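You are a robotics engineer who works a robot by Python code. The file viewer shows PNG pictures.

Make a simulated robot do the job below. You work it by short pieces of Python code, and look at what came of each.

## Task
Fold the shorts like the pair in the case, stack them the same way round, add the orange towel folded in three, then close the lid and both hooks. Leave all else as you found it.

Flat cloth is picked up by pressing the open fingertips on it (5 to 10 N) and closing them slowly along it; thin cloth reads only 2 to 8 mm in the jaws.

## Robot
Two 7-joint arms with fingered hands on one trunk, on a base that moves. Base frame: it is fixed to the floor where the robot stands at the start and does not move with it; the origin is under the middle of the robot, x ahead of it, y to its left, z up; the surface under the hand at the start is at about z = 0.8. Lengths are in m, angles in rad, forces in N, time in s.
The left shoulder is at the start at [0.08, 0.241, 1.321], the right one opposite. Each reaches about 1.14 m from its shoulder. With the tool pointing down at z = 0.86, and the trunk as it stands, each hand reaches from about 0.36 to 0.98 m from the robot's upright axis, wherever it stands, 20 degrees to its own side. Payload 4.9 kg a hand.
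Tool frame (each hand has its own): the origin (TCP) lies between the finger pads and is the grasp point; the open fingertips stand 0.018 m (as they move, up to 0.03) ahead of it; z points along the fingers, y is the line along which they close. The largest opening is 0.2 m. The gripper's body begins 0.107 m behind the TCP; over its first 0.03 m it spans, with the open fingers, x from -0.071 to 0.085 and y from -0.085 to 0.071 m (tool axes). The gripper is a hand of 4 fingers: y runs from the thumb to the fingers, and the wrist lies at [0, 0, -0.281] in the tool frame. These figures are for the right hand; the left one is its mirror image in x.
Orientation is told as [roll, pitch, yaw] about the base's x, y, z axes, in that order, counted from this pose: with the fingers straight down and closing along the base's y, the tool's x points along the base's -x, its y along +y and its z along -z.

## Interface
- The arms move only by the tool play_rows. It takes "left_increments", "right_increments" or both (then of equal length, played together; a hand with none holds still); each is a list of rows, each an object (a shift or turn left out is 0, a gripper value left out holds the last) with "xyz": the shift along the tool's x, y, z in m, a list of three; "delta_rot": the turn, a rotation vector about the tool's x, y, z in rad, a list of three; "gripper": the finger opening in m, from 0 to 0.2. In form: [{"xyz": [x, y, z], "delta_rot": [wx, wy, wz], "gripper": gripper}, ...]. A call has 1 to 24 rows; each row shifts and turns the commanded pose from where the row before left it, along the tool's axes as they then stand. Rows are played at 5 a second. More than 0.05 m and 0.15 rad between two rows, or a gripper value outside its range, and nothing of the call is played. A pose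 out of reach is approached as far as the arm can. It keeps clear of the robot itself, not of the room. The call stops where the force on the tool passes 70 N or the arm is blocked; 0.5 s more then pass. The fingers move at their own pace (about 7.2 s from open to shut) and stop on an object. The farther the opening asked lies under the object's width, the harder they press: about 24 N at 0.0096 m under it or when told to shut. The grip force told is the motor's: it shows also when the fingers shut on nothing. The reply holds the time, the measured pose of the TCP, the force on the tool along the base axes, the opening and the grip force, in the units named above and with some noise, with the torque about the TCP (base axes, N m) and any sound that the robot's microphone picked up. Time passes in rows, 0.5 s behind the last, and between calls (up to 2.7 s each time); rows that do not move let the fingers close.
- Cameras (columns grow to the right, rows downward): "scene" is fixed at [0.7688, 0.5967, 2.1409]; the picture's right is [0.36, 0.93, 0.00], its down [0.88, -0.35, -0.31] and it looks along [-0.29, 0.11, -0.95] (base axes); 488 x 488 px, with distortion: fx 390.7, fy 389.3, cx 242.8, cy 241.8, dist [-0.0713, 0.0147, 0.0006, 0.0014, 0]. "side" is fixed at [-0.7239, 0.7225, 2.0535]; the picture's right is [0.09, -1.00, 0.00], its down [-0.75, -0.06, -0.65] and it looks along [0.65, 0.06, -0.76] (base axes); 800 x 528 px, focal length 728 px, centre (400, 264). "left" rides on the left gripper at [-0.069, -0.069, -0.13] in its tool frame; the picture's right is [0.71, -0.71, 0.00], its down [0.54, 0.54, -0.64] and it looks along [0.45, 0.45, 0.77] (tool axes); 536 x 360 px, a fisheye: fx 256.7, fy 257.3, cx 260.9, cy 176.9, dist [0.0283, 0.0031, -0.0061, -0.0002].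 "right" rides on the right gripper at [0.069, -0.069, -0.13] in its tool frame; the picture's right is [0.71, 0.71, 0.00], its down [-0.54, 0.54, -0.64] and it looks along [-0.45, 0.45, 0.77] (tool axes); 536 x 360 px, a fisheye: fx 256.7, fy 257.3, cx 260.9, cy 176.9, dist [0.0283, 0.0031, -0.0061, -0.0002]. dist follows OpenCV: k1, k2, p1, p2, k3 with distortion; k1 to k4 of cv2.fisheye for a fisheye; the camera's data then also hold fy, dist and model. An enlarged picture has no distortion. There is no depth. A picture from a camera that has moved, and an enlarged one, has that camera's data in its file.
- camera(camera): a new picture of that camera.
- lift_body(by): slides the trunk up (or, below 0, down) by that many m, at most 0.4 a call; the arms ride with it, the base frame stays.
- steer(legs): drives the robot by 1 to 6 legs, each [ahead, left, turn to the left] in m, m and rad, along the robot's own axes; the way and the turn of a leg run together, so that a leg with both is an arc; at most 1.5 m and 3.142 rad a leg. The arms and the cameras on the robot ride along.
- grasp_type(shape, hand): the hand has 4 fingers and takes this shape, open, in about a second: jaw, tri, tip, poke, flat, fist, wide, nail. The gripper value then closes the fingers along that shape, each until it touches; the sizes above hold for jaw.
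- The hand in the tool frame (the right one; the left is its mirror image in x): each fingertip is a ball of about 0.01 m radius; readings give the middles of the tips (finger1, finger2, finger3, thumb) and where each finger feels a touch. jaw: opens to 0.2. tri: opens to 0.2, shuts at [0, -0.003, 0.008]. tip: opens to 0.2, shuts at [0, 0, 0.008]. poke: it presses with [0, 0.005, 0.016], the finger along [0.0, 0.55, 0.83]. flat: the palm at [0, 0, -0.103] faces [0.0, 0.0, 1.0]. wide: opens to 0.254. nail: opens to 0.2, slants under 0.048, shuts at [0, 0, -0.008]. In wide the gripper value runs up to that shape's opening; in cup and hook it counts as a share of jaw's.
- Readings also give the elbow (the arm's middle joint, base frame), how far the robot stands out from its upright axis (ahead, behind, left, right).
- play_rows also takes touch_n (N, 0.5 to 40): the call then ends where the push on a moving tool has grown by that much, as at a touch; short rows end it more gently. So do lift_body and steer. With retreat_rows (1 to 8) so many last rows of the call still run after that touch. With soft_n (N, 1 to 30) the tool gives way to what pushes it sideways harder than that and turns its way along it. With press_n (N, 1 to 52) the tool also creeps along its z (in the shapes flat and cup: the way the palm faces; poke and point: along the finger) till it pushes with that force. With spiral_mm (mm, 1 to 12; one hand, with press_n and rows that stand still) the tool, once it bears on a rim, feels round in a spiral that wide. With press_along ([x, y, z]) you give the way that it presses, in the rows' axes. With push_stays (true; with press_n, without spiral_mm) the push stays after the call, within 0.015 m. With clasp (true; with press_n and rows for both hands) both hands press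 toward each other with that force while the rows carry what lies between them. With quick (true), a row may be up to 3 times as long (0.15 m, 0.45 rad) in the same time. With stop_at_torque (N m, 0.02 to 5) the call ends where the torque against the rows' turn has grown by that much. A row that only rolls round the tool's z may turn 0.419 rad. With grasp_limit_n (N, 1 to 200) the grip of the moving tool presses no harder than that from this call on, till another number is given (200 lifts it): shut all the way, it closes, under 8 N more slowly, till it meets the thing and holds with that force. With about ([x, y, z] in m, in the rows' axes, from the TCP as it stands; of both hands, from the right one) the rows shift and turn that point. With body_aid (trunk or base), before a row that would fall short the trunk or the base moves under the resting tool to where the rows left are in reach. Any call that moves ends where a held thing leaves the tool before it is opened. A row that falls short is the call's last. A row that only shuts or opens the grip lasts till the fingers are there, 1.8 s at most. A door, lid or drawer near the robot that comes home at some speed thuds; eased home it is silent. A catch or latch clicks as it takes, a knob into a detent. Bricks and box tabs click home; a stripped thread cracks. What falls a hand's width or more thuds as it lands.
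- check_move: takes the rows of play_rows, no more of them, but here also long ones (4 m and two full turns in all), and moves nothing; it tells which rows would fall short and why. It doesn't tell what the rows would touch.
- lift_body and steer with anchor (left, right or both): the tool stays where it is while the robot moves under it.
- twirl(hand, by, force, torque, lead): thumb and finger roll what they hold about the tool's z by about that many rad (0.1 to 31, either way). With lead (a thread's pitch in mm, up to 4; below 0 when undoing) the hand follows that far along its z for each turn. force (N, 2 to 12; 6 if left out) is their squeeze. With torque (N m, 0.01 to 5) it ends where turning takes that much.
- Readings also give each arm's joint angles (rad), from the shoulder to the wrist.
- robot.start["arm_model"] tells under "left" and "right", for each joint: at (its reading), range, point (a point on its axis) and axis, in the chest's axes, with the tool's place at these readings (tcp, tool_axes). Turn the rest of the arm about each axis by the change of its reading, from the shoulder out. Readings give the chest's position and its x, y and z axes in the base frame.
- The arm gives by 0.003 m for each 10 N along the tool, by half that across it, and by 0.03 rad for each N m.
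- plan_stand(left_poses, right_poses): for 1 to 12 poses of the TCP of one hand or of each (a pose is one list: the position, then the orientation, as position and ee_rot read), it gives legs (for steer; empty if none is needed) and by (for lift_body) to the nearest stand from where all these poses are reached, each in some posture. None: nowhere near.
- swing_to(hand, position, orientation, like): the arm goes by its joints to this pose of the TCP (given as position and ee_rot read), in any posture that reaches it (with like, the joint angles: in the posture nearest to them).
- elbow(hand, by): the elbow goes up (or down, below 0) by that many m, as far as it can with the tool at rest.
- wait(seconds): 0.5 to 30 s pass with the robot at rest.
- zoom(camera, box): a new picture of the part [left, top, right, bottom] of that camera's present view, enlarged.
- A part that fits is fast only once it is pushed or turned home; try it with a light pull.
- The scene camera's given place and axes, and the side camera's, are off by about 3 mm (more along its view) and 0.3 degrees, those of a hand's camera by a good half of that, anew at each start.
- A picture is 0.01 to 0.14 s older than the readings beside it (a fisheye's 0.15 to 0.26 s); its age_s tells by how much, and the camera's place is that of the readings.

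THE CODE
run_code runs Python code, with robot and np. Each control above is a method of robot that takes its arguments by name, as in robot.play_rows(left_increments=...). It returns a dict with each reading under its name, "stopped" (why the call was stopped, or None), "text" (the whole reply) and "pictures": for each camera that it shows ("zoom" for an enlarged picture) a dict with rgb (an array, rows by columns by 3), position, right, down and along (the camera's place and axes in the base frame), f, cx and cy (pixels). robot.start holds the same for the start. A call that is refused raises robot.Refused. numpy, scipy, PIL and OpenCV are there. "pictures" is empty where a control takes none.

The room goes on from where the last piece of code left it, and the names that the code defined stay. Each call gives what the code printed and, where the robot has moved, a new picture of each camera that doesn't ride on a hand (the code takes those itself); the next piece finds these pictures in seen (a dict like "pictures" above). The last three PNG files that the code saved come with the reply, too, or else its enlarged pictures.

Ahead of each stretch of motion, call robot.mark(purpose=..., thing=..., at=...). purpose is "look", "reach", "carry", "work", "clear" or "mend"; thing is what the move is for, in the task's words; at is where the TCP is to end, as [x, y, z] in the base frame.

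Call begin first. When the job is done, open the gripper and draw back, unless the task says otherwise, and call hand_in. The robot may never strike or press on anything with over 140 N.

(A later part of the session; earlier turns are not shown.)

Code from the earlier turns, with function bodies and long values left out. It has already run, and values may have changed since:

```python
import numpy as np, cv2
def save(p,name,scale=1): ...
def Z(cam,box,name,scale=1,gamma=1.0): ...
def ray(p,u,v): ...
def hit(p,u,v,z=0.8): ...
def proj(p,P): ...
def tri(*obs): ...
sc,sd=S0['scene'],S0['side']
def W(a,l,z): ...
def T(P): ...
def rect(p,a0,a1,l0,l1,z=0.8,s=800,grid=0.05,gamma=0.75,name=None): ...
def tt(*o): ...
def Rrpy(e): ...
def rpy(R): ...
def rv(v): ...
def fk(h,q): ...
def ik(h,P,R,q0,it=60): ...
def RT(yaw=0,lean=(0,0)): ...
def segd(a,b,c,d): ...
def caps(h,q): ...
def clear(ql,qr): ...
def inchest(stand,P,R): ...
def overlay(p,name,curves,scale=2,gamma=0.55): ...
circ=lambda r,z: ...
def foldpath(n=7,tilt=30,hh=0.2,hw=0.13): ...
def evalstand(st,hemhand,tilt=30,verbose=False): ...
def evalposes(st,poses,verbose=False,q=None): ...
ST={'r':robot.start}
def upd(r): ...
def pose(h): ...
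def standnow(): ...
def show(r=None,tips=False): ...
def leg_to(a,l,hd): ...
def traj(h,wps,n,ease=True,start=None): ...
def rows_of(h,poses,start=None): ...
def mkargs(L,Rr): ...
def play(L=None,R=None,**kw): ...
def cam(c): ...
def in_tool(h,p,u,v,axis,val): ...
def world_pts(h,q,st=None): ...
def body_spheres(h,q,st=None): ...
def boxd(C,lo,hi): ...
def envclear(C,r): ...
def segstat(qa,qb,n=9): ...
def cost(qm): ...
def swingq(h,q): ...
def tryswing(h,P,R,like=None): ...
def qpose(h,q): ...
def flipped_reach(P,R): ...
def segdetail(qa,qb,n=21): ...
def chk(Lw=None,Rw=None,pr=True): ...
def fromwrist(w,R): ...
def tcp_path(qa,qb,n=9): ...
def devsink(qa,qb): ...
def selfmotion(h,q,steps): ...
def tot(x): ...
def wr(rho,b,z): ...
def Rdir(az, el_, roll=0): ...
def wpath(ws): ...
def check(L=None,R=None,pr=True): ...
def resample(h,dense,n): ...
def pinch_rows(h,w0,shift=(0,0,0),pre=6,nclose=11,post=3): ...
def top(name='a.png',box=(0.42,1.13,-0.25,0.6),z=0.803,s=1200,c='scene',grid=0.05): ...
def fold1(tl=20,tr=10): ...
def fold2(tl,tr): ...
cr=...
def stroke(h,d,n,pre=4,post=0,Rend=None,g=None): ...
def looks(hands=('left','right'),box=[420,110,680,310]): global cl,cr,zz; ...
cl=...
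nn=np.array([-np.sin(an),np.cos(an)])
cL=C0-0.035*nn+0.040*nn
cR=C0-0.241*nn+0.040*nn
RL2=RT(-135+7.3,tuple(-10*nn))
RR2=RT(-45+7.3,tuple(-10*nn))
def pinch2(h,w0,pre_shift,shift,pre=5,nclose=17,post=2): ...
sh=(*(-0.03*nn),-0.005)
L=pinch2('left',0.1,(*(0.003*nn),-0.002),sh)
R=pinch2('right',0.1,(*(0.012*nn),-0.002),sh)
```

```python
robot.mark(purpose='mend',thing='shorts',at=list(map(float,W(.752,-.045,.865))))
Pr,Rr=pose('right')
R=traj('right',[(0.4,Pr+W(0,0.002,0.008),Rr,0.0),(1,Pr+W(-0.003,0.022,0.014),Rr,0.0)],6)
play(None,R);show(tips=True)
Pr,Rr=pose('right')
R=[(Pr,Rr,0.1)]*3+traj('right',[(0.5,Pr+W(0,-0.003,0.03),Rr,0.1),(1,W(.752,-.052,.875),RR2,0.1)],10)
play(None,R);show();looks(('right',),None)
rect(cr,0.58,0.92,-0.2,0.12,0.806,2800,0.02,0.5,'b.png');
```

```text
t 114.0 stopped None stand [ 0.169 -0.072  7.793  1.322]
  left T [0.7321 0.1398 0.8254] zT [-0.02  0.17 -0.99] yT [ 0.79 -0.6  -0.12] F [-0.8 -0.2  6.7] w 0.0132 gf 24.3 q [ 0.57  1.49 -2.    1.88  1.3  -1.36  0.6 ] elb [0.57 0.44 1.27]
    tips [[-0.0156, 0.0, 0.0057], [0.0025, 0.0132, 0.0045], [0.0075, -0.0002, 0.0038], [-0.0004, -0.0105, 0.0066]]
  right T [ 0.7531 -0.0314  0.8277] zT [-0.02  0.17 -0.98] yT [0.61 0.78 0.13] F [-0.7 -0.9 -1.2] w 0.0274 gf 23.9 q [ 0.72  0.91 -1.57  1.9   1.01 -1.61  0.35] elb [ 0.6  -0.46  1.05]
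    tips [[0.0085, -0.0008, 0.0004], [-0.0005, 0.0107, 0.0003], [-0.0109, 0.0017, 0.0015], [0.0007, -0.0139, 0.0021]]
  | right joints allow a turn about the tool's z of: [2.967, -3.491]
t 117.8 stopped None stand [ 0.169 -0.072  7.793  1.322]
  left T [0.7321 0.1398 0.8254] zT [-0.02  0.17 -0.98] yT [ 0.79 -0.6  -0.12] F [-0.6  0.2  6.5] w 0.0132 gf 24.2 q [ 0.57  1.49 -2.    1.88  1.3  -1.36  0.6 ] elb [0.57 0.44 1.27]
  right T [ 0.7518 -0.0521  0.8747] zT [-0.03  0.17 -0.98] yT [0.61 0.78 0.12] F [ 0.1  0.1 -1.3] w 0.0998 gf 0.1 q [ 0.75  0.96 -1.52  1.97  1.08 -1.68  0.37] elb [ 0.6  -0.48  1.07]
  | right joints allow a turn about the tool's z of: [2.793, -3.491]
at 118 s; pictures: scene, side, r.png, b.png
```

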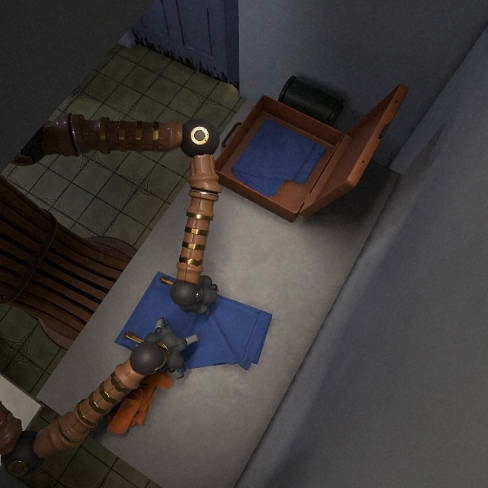

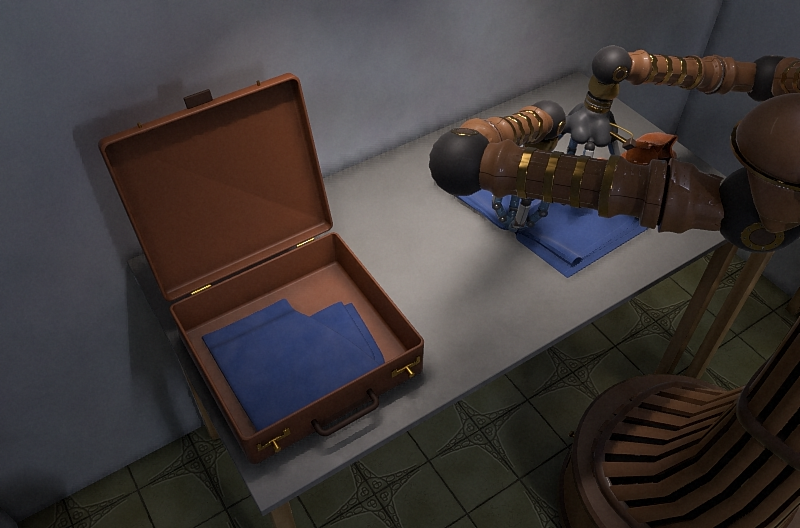

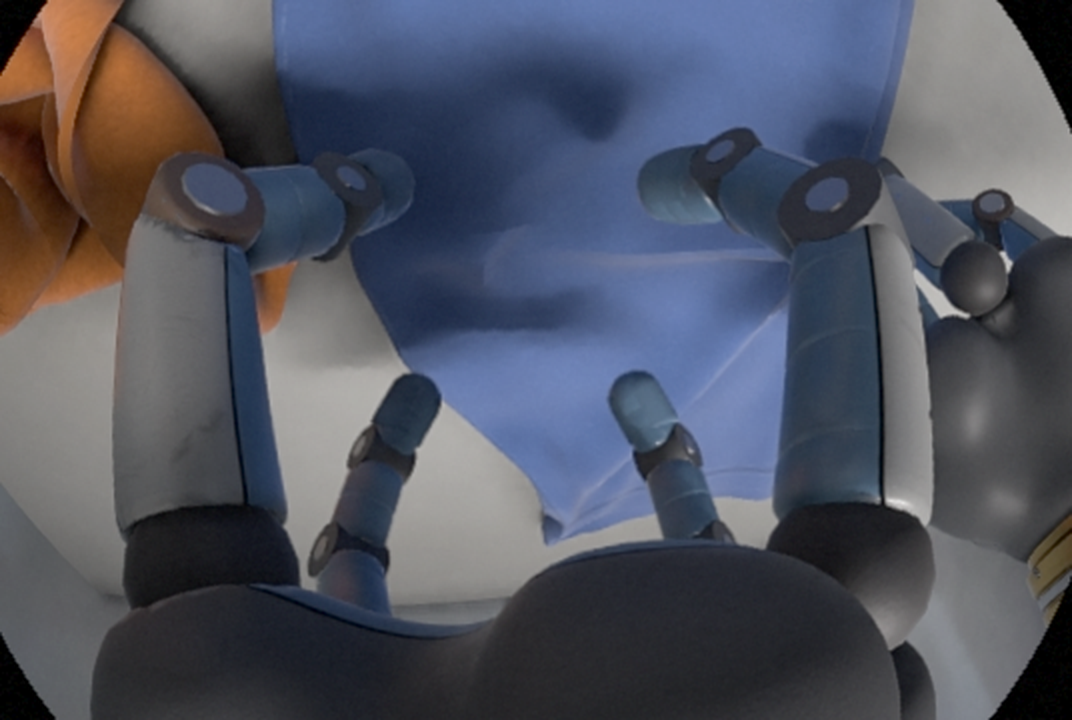

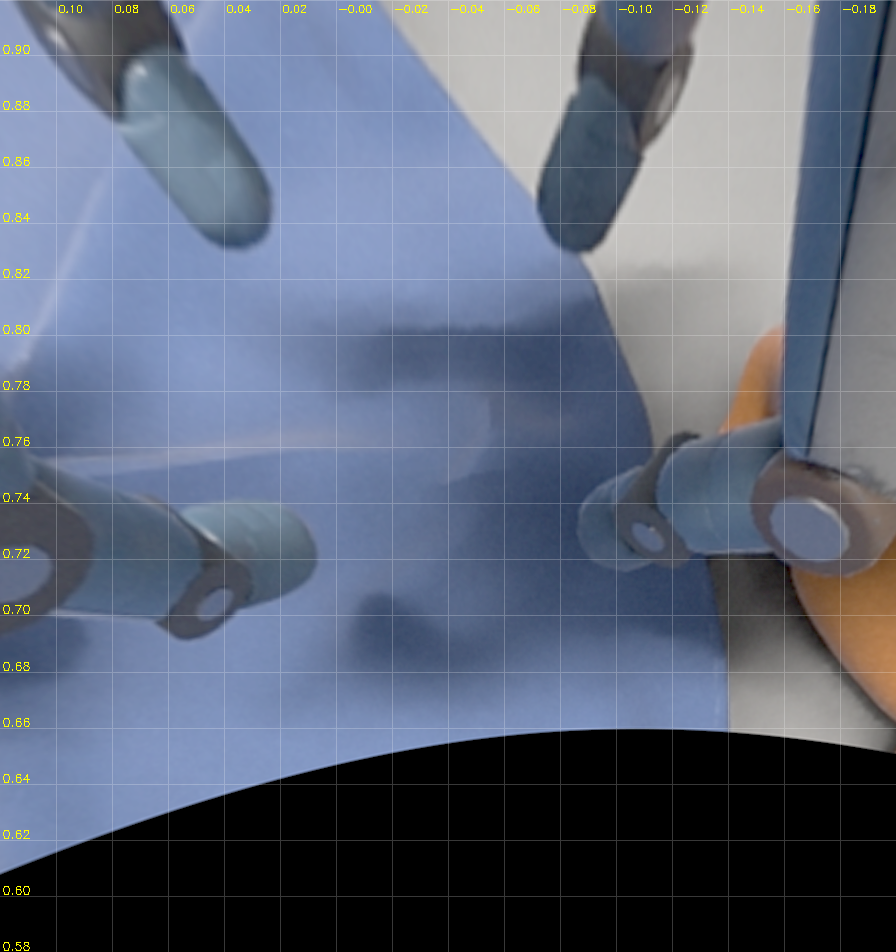

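```python
robot.mark(purpose='work',thing='shorts',at=list(map(float,W(.732,.14,.94))))
Pl,Rl=pose('left');Pr,Rr=pose('right')
L=traj('left',[(0.25,Pl+W(0,0,0.012),Rl,0.0),(1,Pl+W(0,0.0,0.115),RT(-135+7.3,tuple(-4*nn)),0.0)],14)
R=traj('right',[(1,W(.755,-.045,.895),RR2,0.1)],14)
if check(L,R):
    play(L,R);show(tips=True);looks()
```

```text
check: every row is in reach
t 121.2 stopped None stand [ 0.169 -0.072  7.793  1.322]
  left T [0.732  0.1403 0.9374] zT [-0.01  0.07 -1.  ] yT [ 0.79 -0.61 -0.05] F [-1.1 -0.6 -0.8] w 0.013 gf 23.6 q [ 0.68  1.6  -1.83  2.01  1.46 -1.39  0.54] elb [0.54 0.48 1.33]
    tips [[-0.0156, 0.0, 0.0057], [0.0025, 0.0132, 0.0045], [0.0075, -0.0002, 0.0038], [-0.0004, -0.0105, 0.0066]]
  right T [ 0.7556 -0.045   0.8945] zT [-0.02  0.17 -0.98] yT [0.61 0.78 0.13] F [-0.8 -0.2  0.7] w 0.0999 gf 0.0 q [ 0.72  0.98 -1.49  1.98  1.11 -1.69  0.39] elb [ 0.61 -0.47  1.08]
    tips [[0.0597, 0.0002, 0.0082], [-0.0009, 0.0585, 0.0075], [-0.0596, 0.0001, 0.0076], [-0.0005, -0.061, 0.0073]]
  | left joints allow a turn about the tool's z of: [3.491, -2.443]
  | right joints allow a turn about the tool's z of: [2.793, -3.491]
at 121 s; pictures: scene, side, l.png, r.png, z.png
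```

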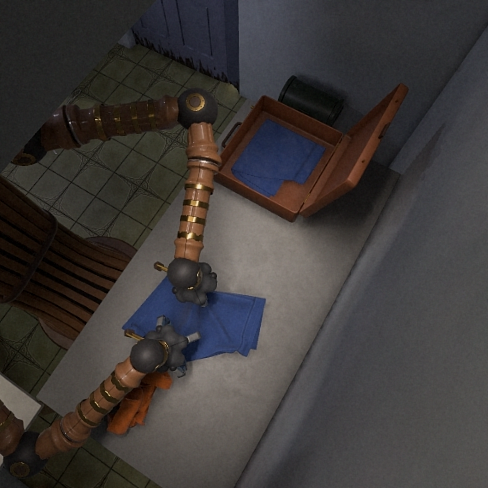

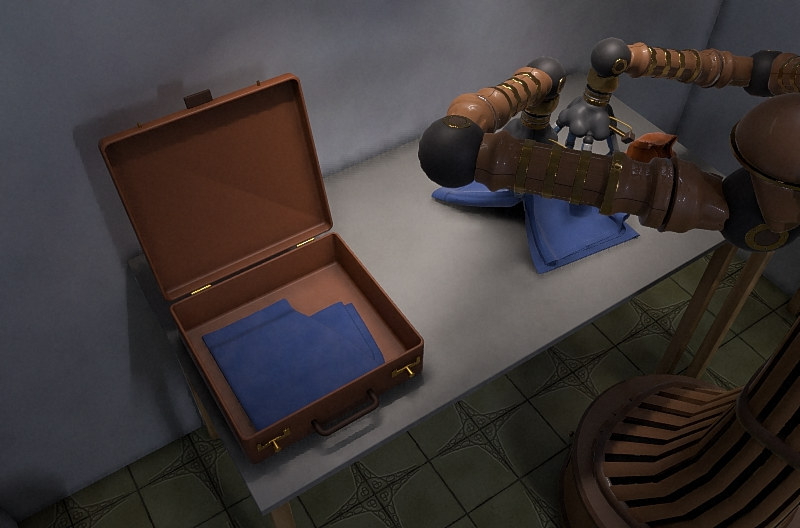

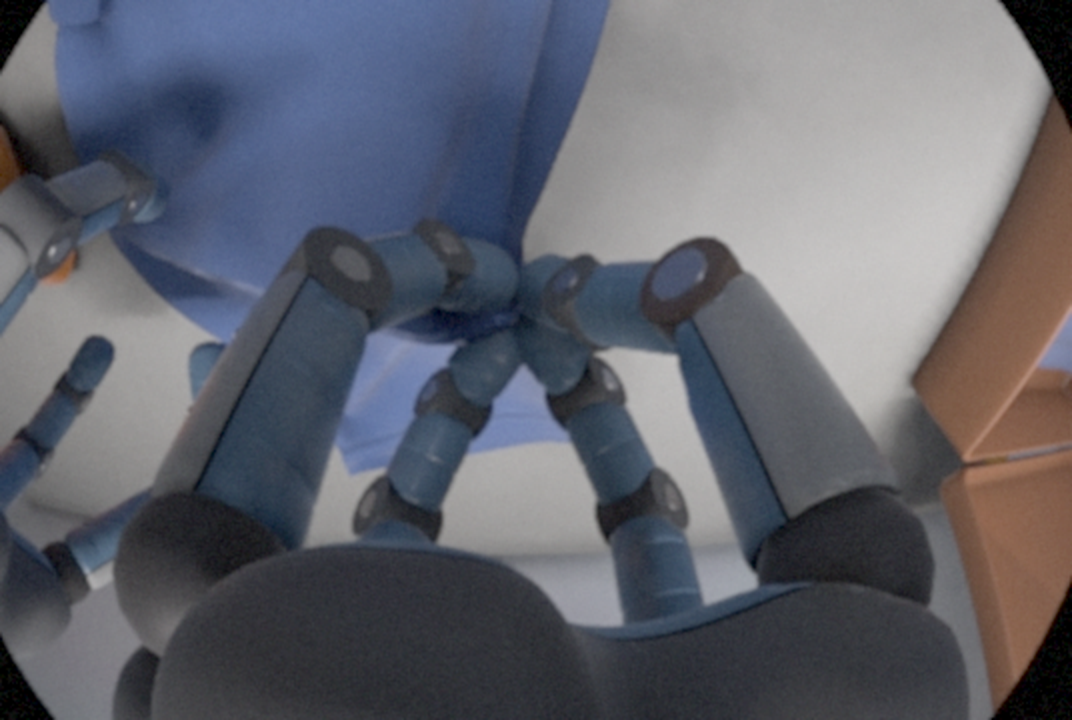

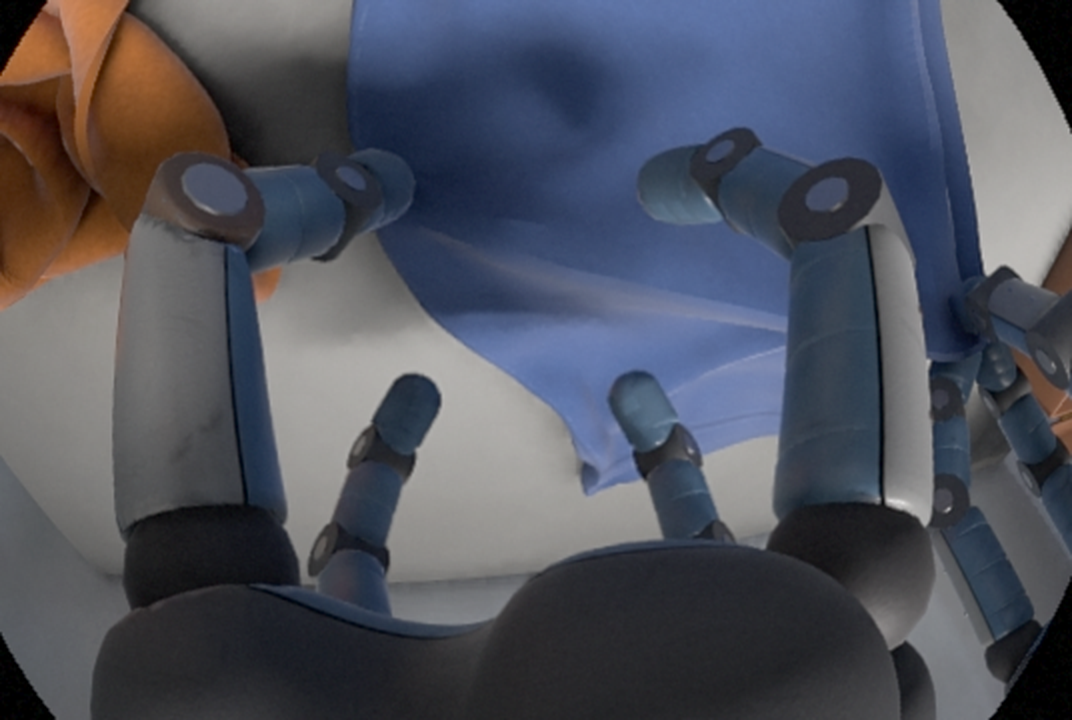

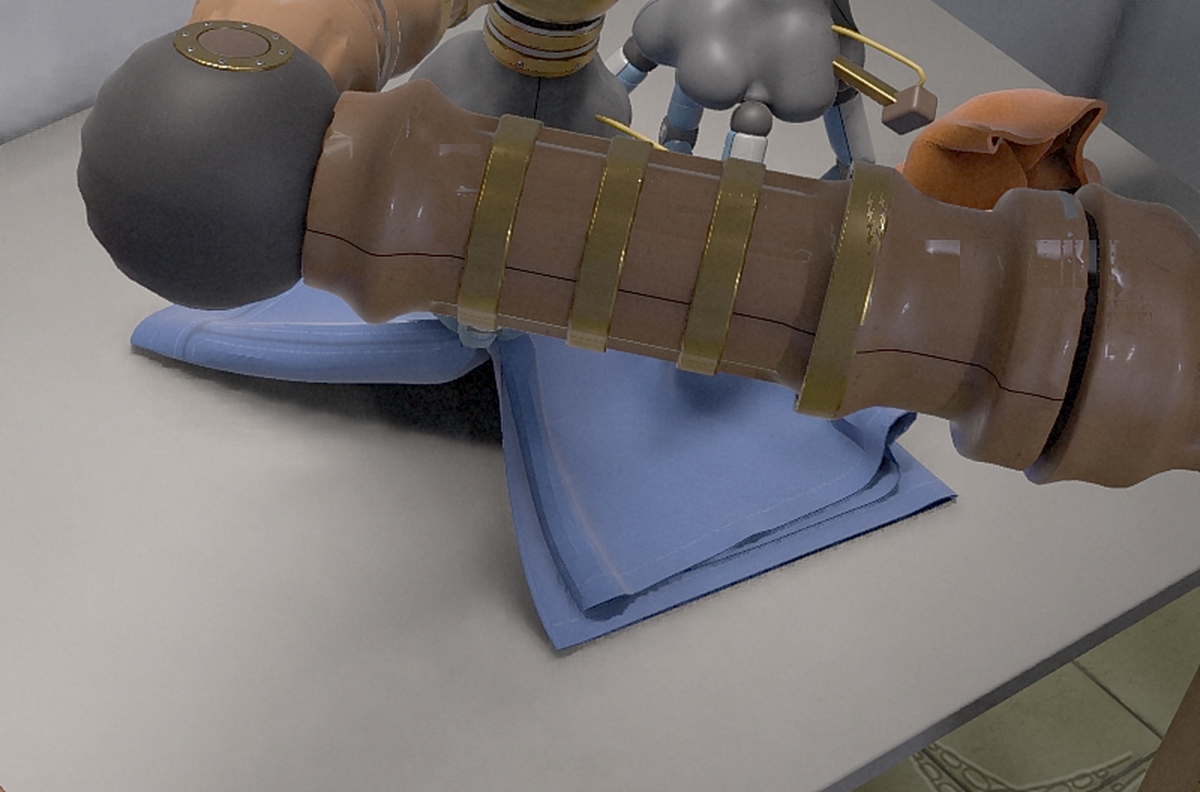

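```python
rect(cr,0.58,0.98,-0.2,0.16,0.808,2400,0.02,0.5,'b.png');
top('a.png',box=(0.48,1.06,-0.25,0.3),s=1600,z=0.806,grid=0.02)
print(tt((cr,400/2,222/2),(cl,135/2,253/2)))
```

```text
(array([ 0.7669, -0.0832,  0.8158]), array([0.0097, 0.0097]))
at 121 s; pictures: b.png, a.png
```

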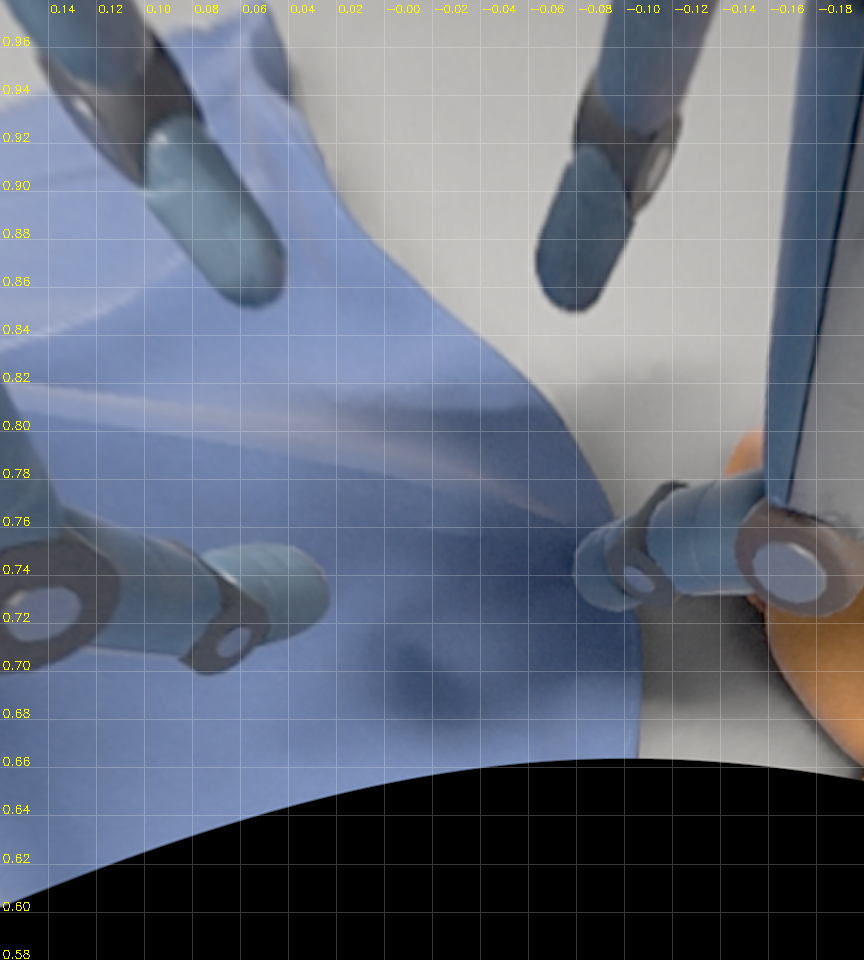

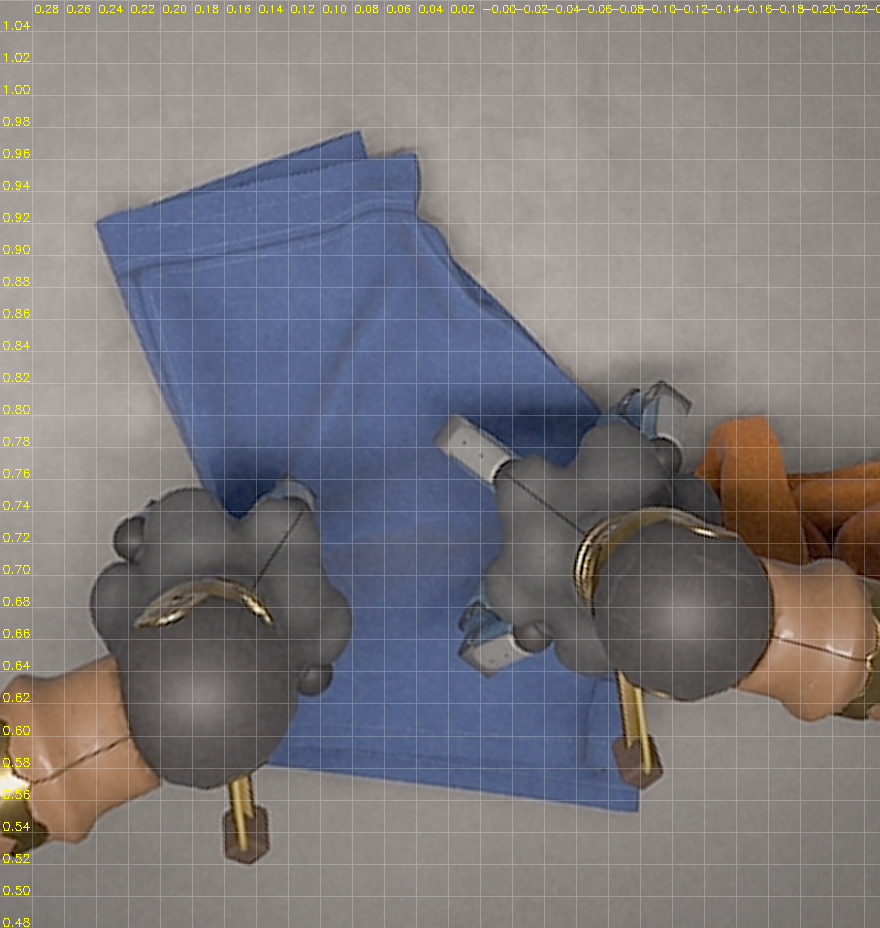

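```python
robot.mark(purpose='reach',thing='shorts',at=list(map(float,W(.747,.016,.843))))
RR3=RT(-45+7,tuple(-22*nn)); c3=np.array([.753,-.03])+0.0461*nn
R=traj('right',[(0.55,W(c3[0],c3[1]-0.012,.885),RR3,0.13),(1,W(*c3,.85),RR3,0.13)],10)
if check(None,R):
    play(None,R);show(tips=True);looks()
```

```text
check: every row is in reach
t 123.7 stopped None stand [ 0.169 -0.072  7.793  1.322]
  left T [0.7321 0.14   0.9372] zT [-0.01  0.07 -1.  ] yT [ 0.79 -0.61 -0.05] F [-0.8 -1.2 -0.6] w 0.013 gf 23.9 q [ 0.68  1.6  -1.83  2.01  1.46 -1.39  0.54] elb [0.54 0.48 1.32]
    tips [[-0.0156, 0.0, 0.0057], [0.0025, 0.0132, 0.0045], [0.0075, -0.0002, 0.0038], [-0.0004, -0.0105, 0.0066]]
  right T [0.7472 0.0158 0.8497] zT [-0.05  0.37 -0.93] yT [0.62 0.74 0.26] F [-1.2  1.1  0. ] w 0.1292 gf 0.1 q [ 0.74  0.84 -1.51  1.91  1.06 -1.5   0.3 ] elb [ 0.58 -0.45  1.03]
    tips [[0.0736, 0.0007, 0.0086], [-0.0002, 0.0741, 0.0082], [-0.0738, -0.0005, 0.0077], [0.0, -0.0742, 0.0085]]
  | right joints allow a turn about the tool's z of: [2.967, -3.491]
at 124 s; pictures: scene, side, l.png, r.png, z.png
```

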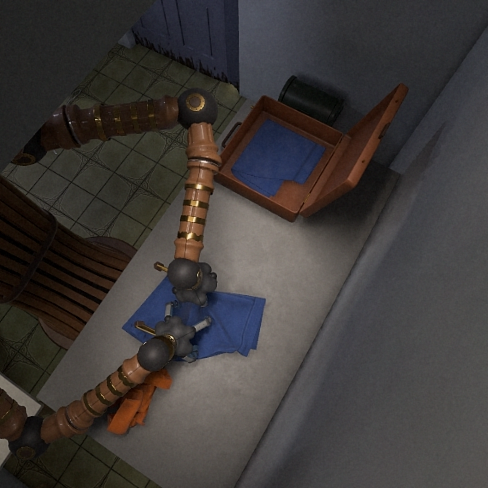

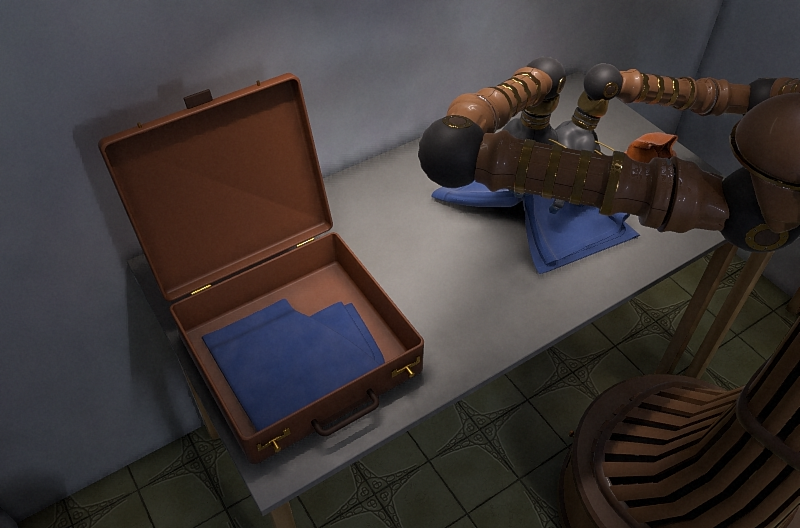

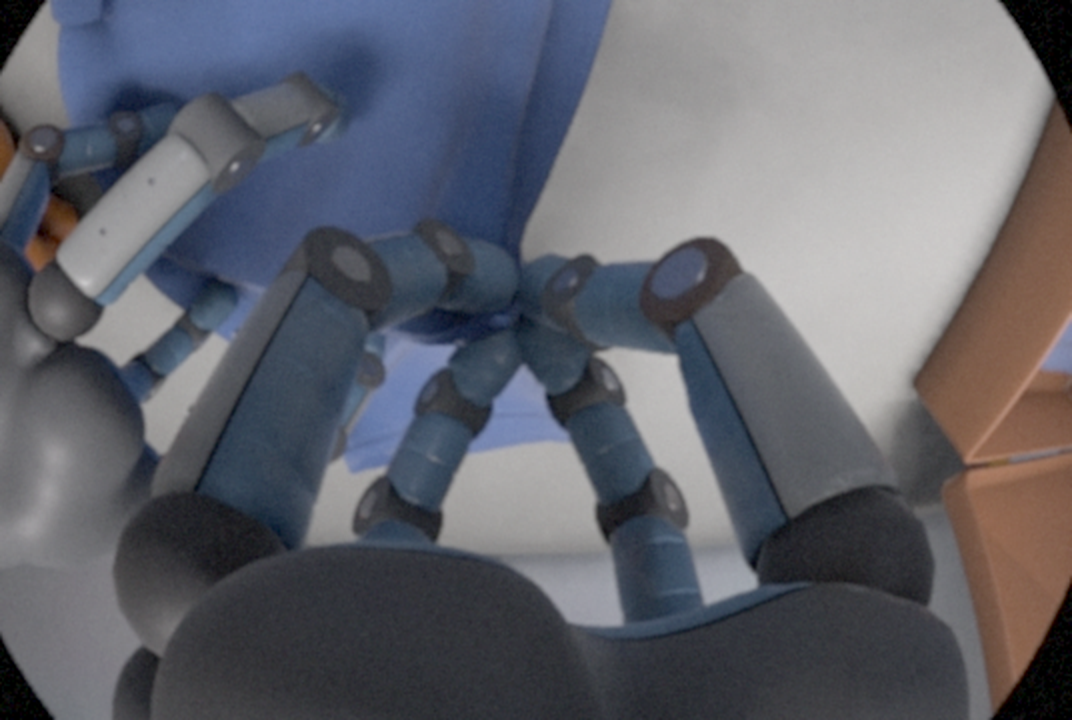

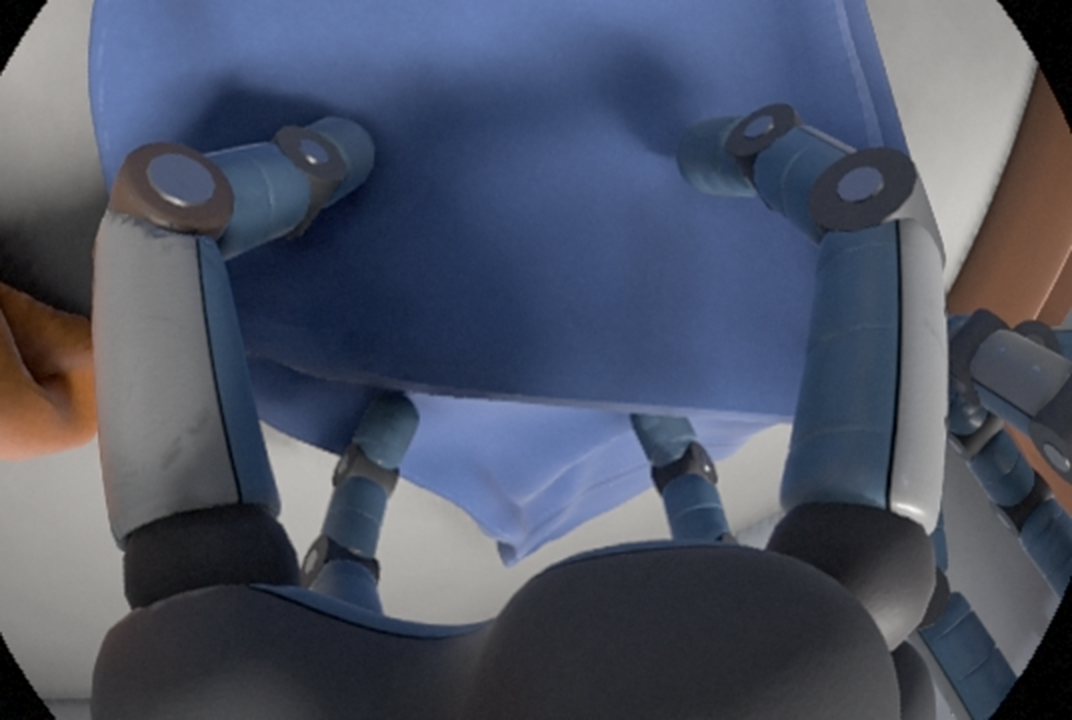

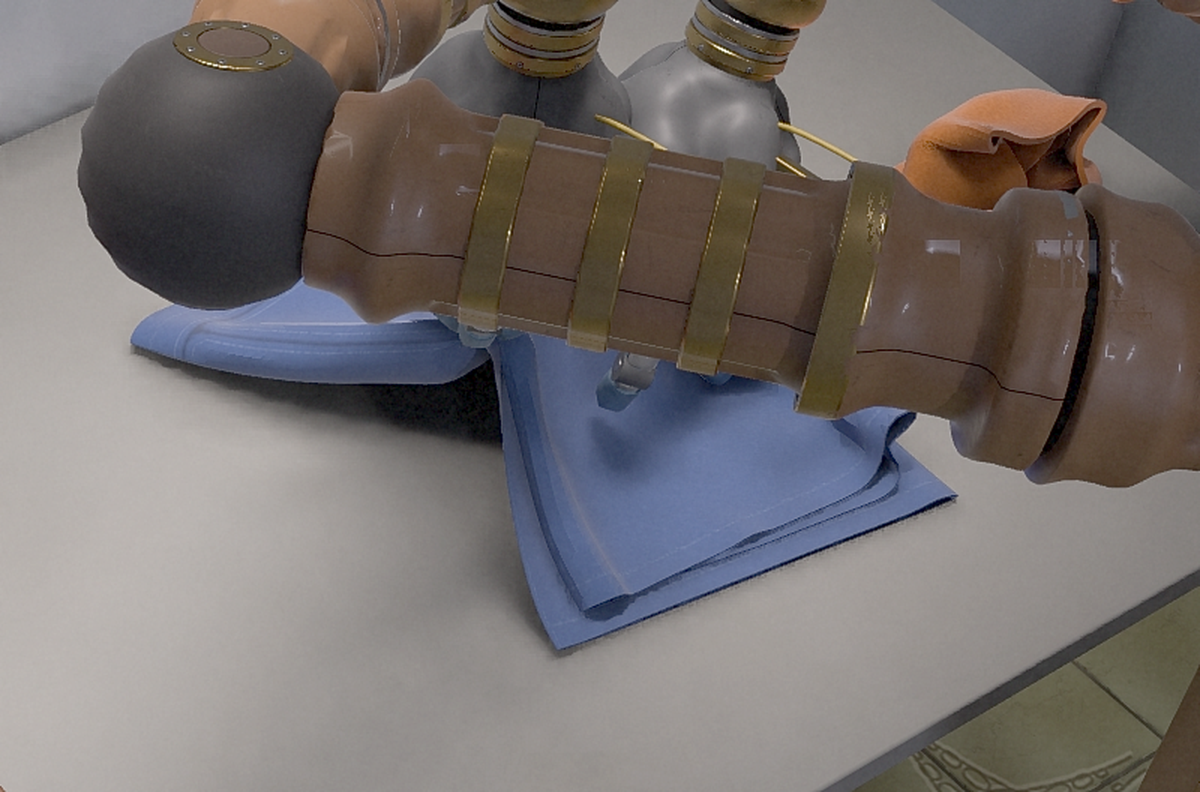

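```python
robot.mark(purpose='work',thing='shorts',at=list(map(float,W(.752,-.026,.825))))
Pr,Rr=pose('right');lat=W(*(-0.0427*nn),-0.017)
R=[(Pr,Rr,None)]*5+[(Pr+lat*k/24,Rr,0.13*(1-k/24)) for k in range(1,13)]
play(None,R,press_n=8);show(tips=True)
if not ST['r']['stopped']:
    Pr,Rr=pose('right')
    R=[(Pr+lat*k/24,Rr,0.065*(1-k/12)) for k in range(1,13)];R+=[R[-1]]*3
    play(None,R,press_n=8);show(tips=True)
looks()
```

```text
t 127.6 stopped None stand [ 0.169 -0.072  7.793  1.323]
  left T [0.7316 0.14   0.9368] zT [-0.01  0.07 -1.  ] yT [ 0.79 -0.61 -0.05] F [-0.4 -3.3 -1.7] w 0.013 gf 23.8 q [ 0.68  1.6  -1.83  2.    1.46 -1.39  0.54] elb [0.54 0.48 1.32]
    tips [[-0.0156, 0.0, 0.0057], [0.0022, 0.0131, 0.0045], [0.0075, -0.0002, 0.0038], [-0.0004, -0.0105, 0.0066]]
  right T [0.7493 0.0041 0.8279] zT [-0.05  0.37 -0.93] yT [0.62 0.74 0.26] F [-1.2  4.1 17.8] w 0.0622 gf 0.1 q [ 0.77  0.82 -1.54  1.89  1.04 -1.48  0.26] elb [ 0.56 -0.46  1.02]
    tips [[0.041, -0.0002, 0.0078], [0.0001, 0.0419, 0.0083], [-0.0356, 0.0019, 0.0064], [0.0, -0.034, 0.0053]]
  | right joints allow a turn about the tool's z of: [3.142, -3.491]
t 130.8 stopped None stand [ 0.169 -0.072  7.793  1.322]
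  left T [0.7317 0.138  0.9358] zT [-0.01  0.06 -1.  ] yT [ 0.79 -0.61 -0.05] F [ 0.2 -8.2 -4.2] w 0.013 gf 24.2 q [ 0.68  1.6  -1.83  2.    1.46 -1.38  0.54] elb [0.55 0.48 1.32]
    tips [[-0.0166, 0.0009, 0.0061], [0.0022, 0.0131, 0.0045], [0.007, 0.0001, 0.0044], [-0.0003, -0.01, 0.0064]]
  right T [ 0.7519 -0.0153  0.8191] zT [-0.05  0.38 -0.92] yT [0.62 0.73 0.27] F [-1.7 10.2 14.1] w 0.0319 gf 24.0 q [ 0.83  0.8  -1.56  1.89  1.05 -1.47  0.21] elb [ 0.55 -0.47  1.01]
    tips [[0.0142, -0.0035, 0.0024], [0.0009, 0.0152, 0.0016], [-0.0105, 0.0065, 0.0003], [0.0003, -0.013, 0.0013]]
  | left_mean force: [5.16, -6.32, -4.28]
  | right_mean force: [-8.04, 7.1, 14.76]
  | right joints allow a turn about the tool's z of: [3.142, -3.491]
at 131 s; pictures: scene, side, l.png, r.png, z.png
```

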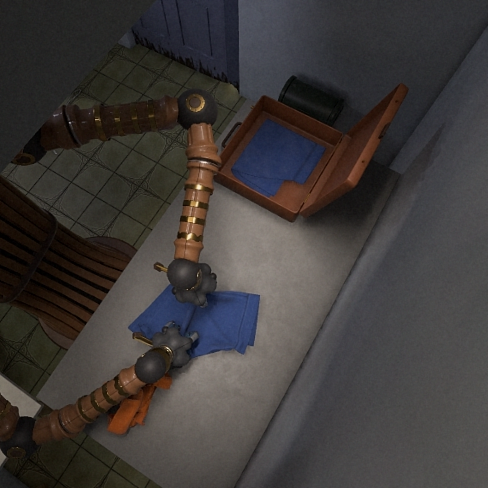

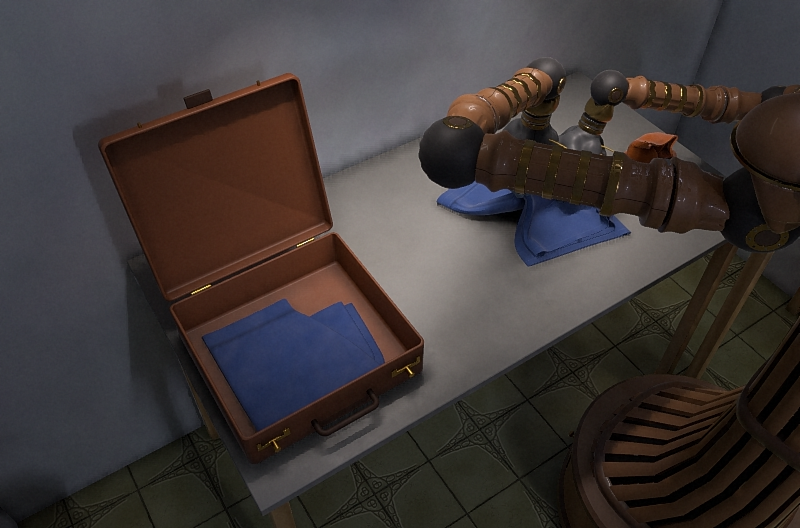

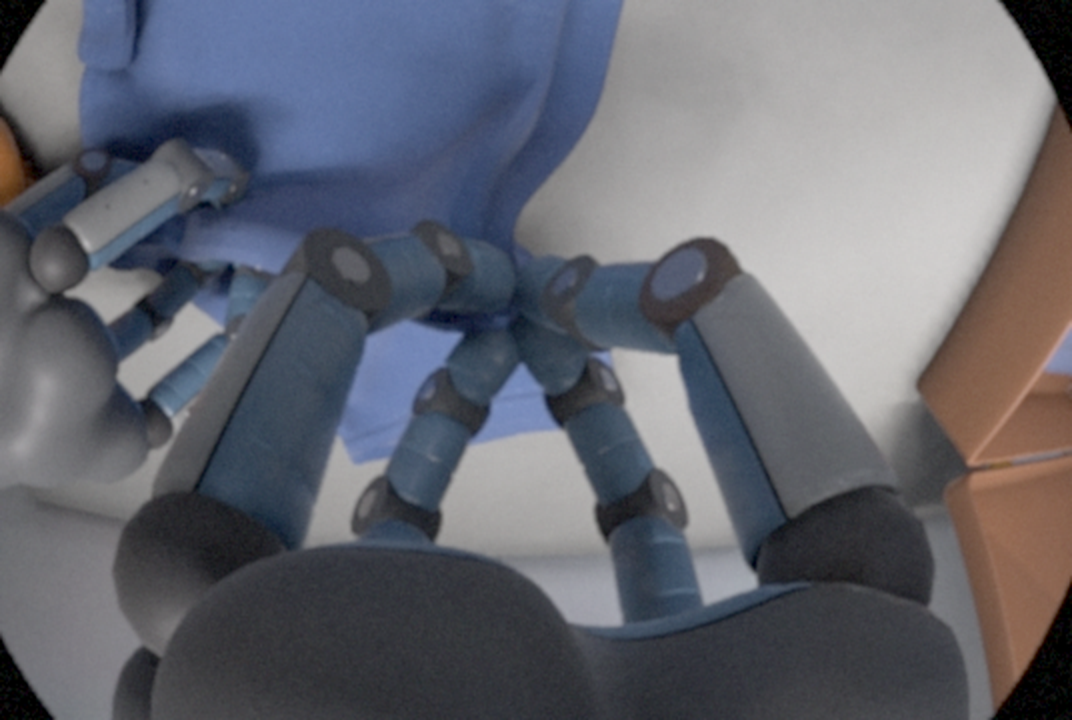

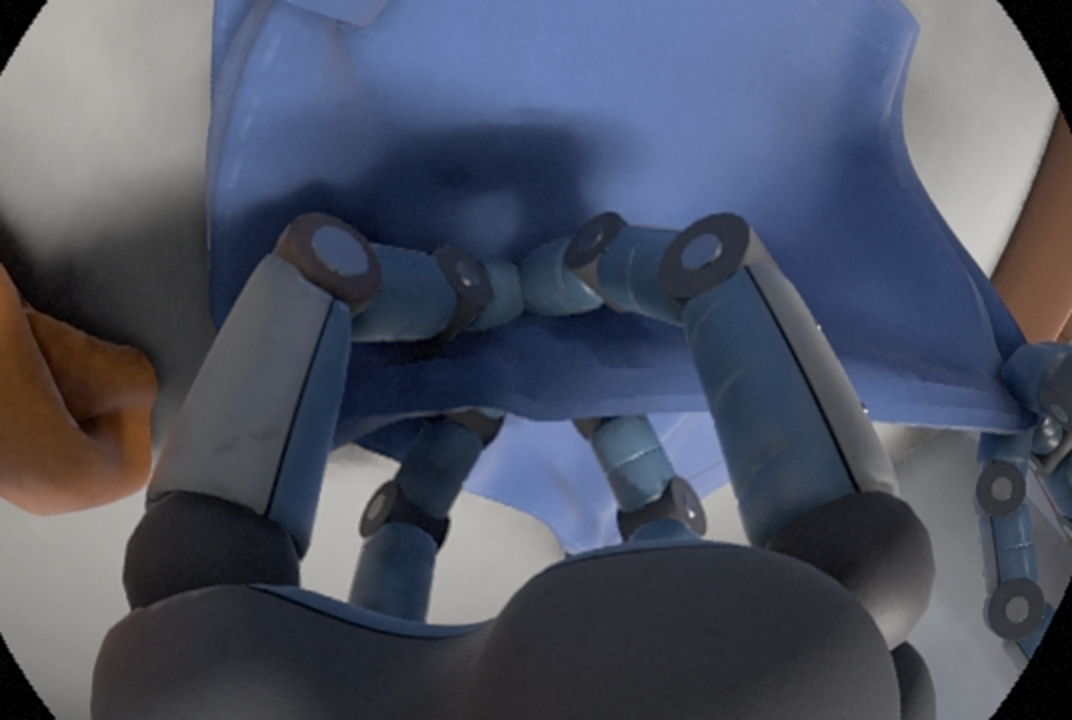

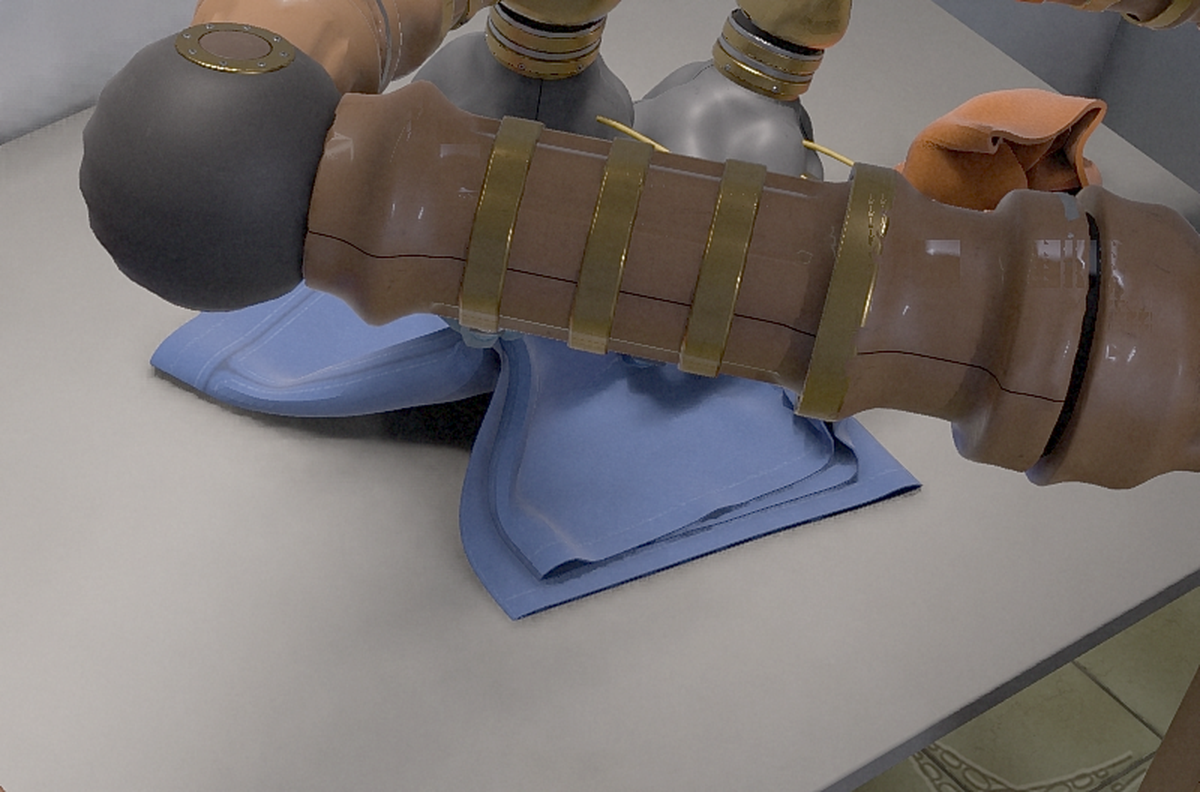

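```python
print('wall foot',T(hit(sc,241,97,0)),T(hit(sc,135,45,0)),'side',T(hit(sd,60,497,0)),T(hit(sd,205,426,0)),'bin',T(hit(sc,287,100,0.0)),T(hit(sc,290,78,0.0)))
print('leg',T(hit(sd,278,515,0.72)),T(hit(sd,660,383,0)),T(hit(sd,693,380,0)))
robot.mark(purpose='carry',thing='shorts',at=list(map(float,W(.59,.85,.84))))
Pl,Rl=pose('left');Pr,Rr=pose('right')
RLh=RT(-135+7.3,tuple(-5*nn));RRh=RT(-45+7.3,tuple(-10*nn))
L=traj('left',[(0.15,W(.732,.134,.94),Rl,0.0),(0.5,W(.732,.135,1.02),RLh,0.0),(1,W(.732,.137,1.20),RLh,0.0)],22)
R=traj('right',[(0.15,W(.752,-.022,.845),Rr,0.0),(0.5,W(.755,-.044,.985),RT(-45+7.3,tuple(-14*nn)),0.0),(1,W(.755,-.046,1.18),RRh,0.0)],22)
if check(L,R):
    play(L,R);show(tips=True);looks(box=[400,60,700,300])
```

```text
wall foot [0.08   1.4704 0.    ] [-0.8082  1.4808  0.    ] side [1.147  1.3726 0.    ] [1.1325 0.9257 0.    ] bin [0.3539 1.6065 0.    ] [0.2835 1.7784 0.    ]
leg [0.4436 0.9151 0.72  ] [ 0.4714 -0.3858  0.    ] [ 0.4208 -0.4852  0.    ]
check: every row is in reach
t 135.6 stopped None stand [ 0.169 -0.072  7.793  1.322]
  left T [0.7323 0.1362 1.2023] zT [-0.01  0.08 -1.  ] yT [ 0.79 -0.61 -0.06] F [-1.7 -4.5 -2. ] w 0.013 gf 23.7 q [ 0.72  1.9  -1.43  1.96  1.9  -1.65  0.47] elb [0.52 0.47 1.47]
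    tips [[-0.0144, 0.0014, 0.0057], [0.0032, 0.0134, 0.0036], [0.0078, 0.0007, 0.0038], [-0.0001, -0.0099, 0.0066]]
  right T [ 0.7541 -0.0449  1.1757] zT [-0.01  0.16 -0.99] yT [0.62 0.78 0.12] F [-1.3  3.7 -2.3] w 0.0246 gf 23.9 q [ 0.64  1.54 -1.24  2.    1.7  -1.73  0.61] elb [ 0.69 -0.48  1.32]
    tips [[0.0122, -0.0059, 0.0032], [0.0018, 0.0142, 0.0038], [-0.0109, 0.0067, 0.0029], [0.0002, -0.0142, 0.0025]]
  | left joints allow a turn about the tool's z of: [3.491, -1.92]
  | right joints allow a turn about the tool's z of: [2.443, -3.491]
at 137 s; pictures: scene, side, l.png, r.png, z.png
```

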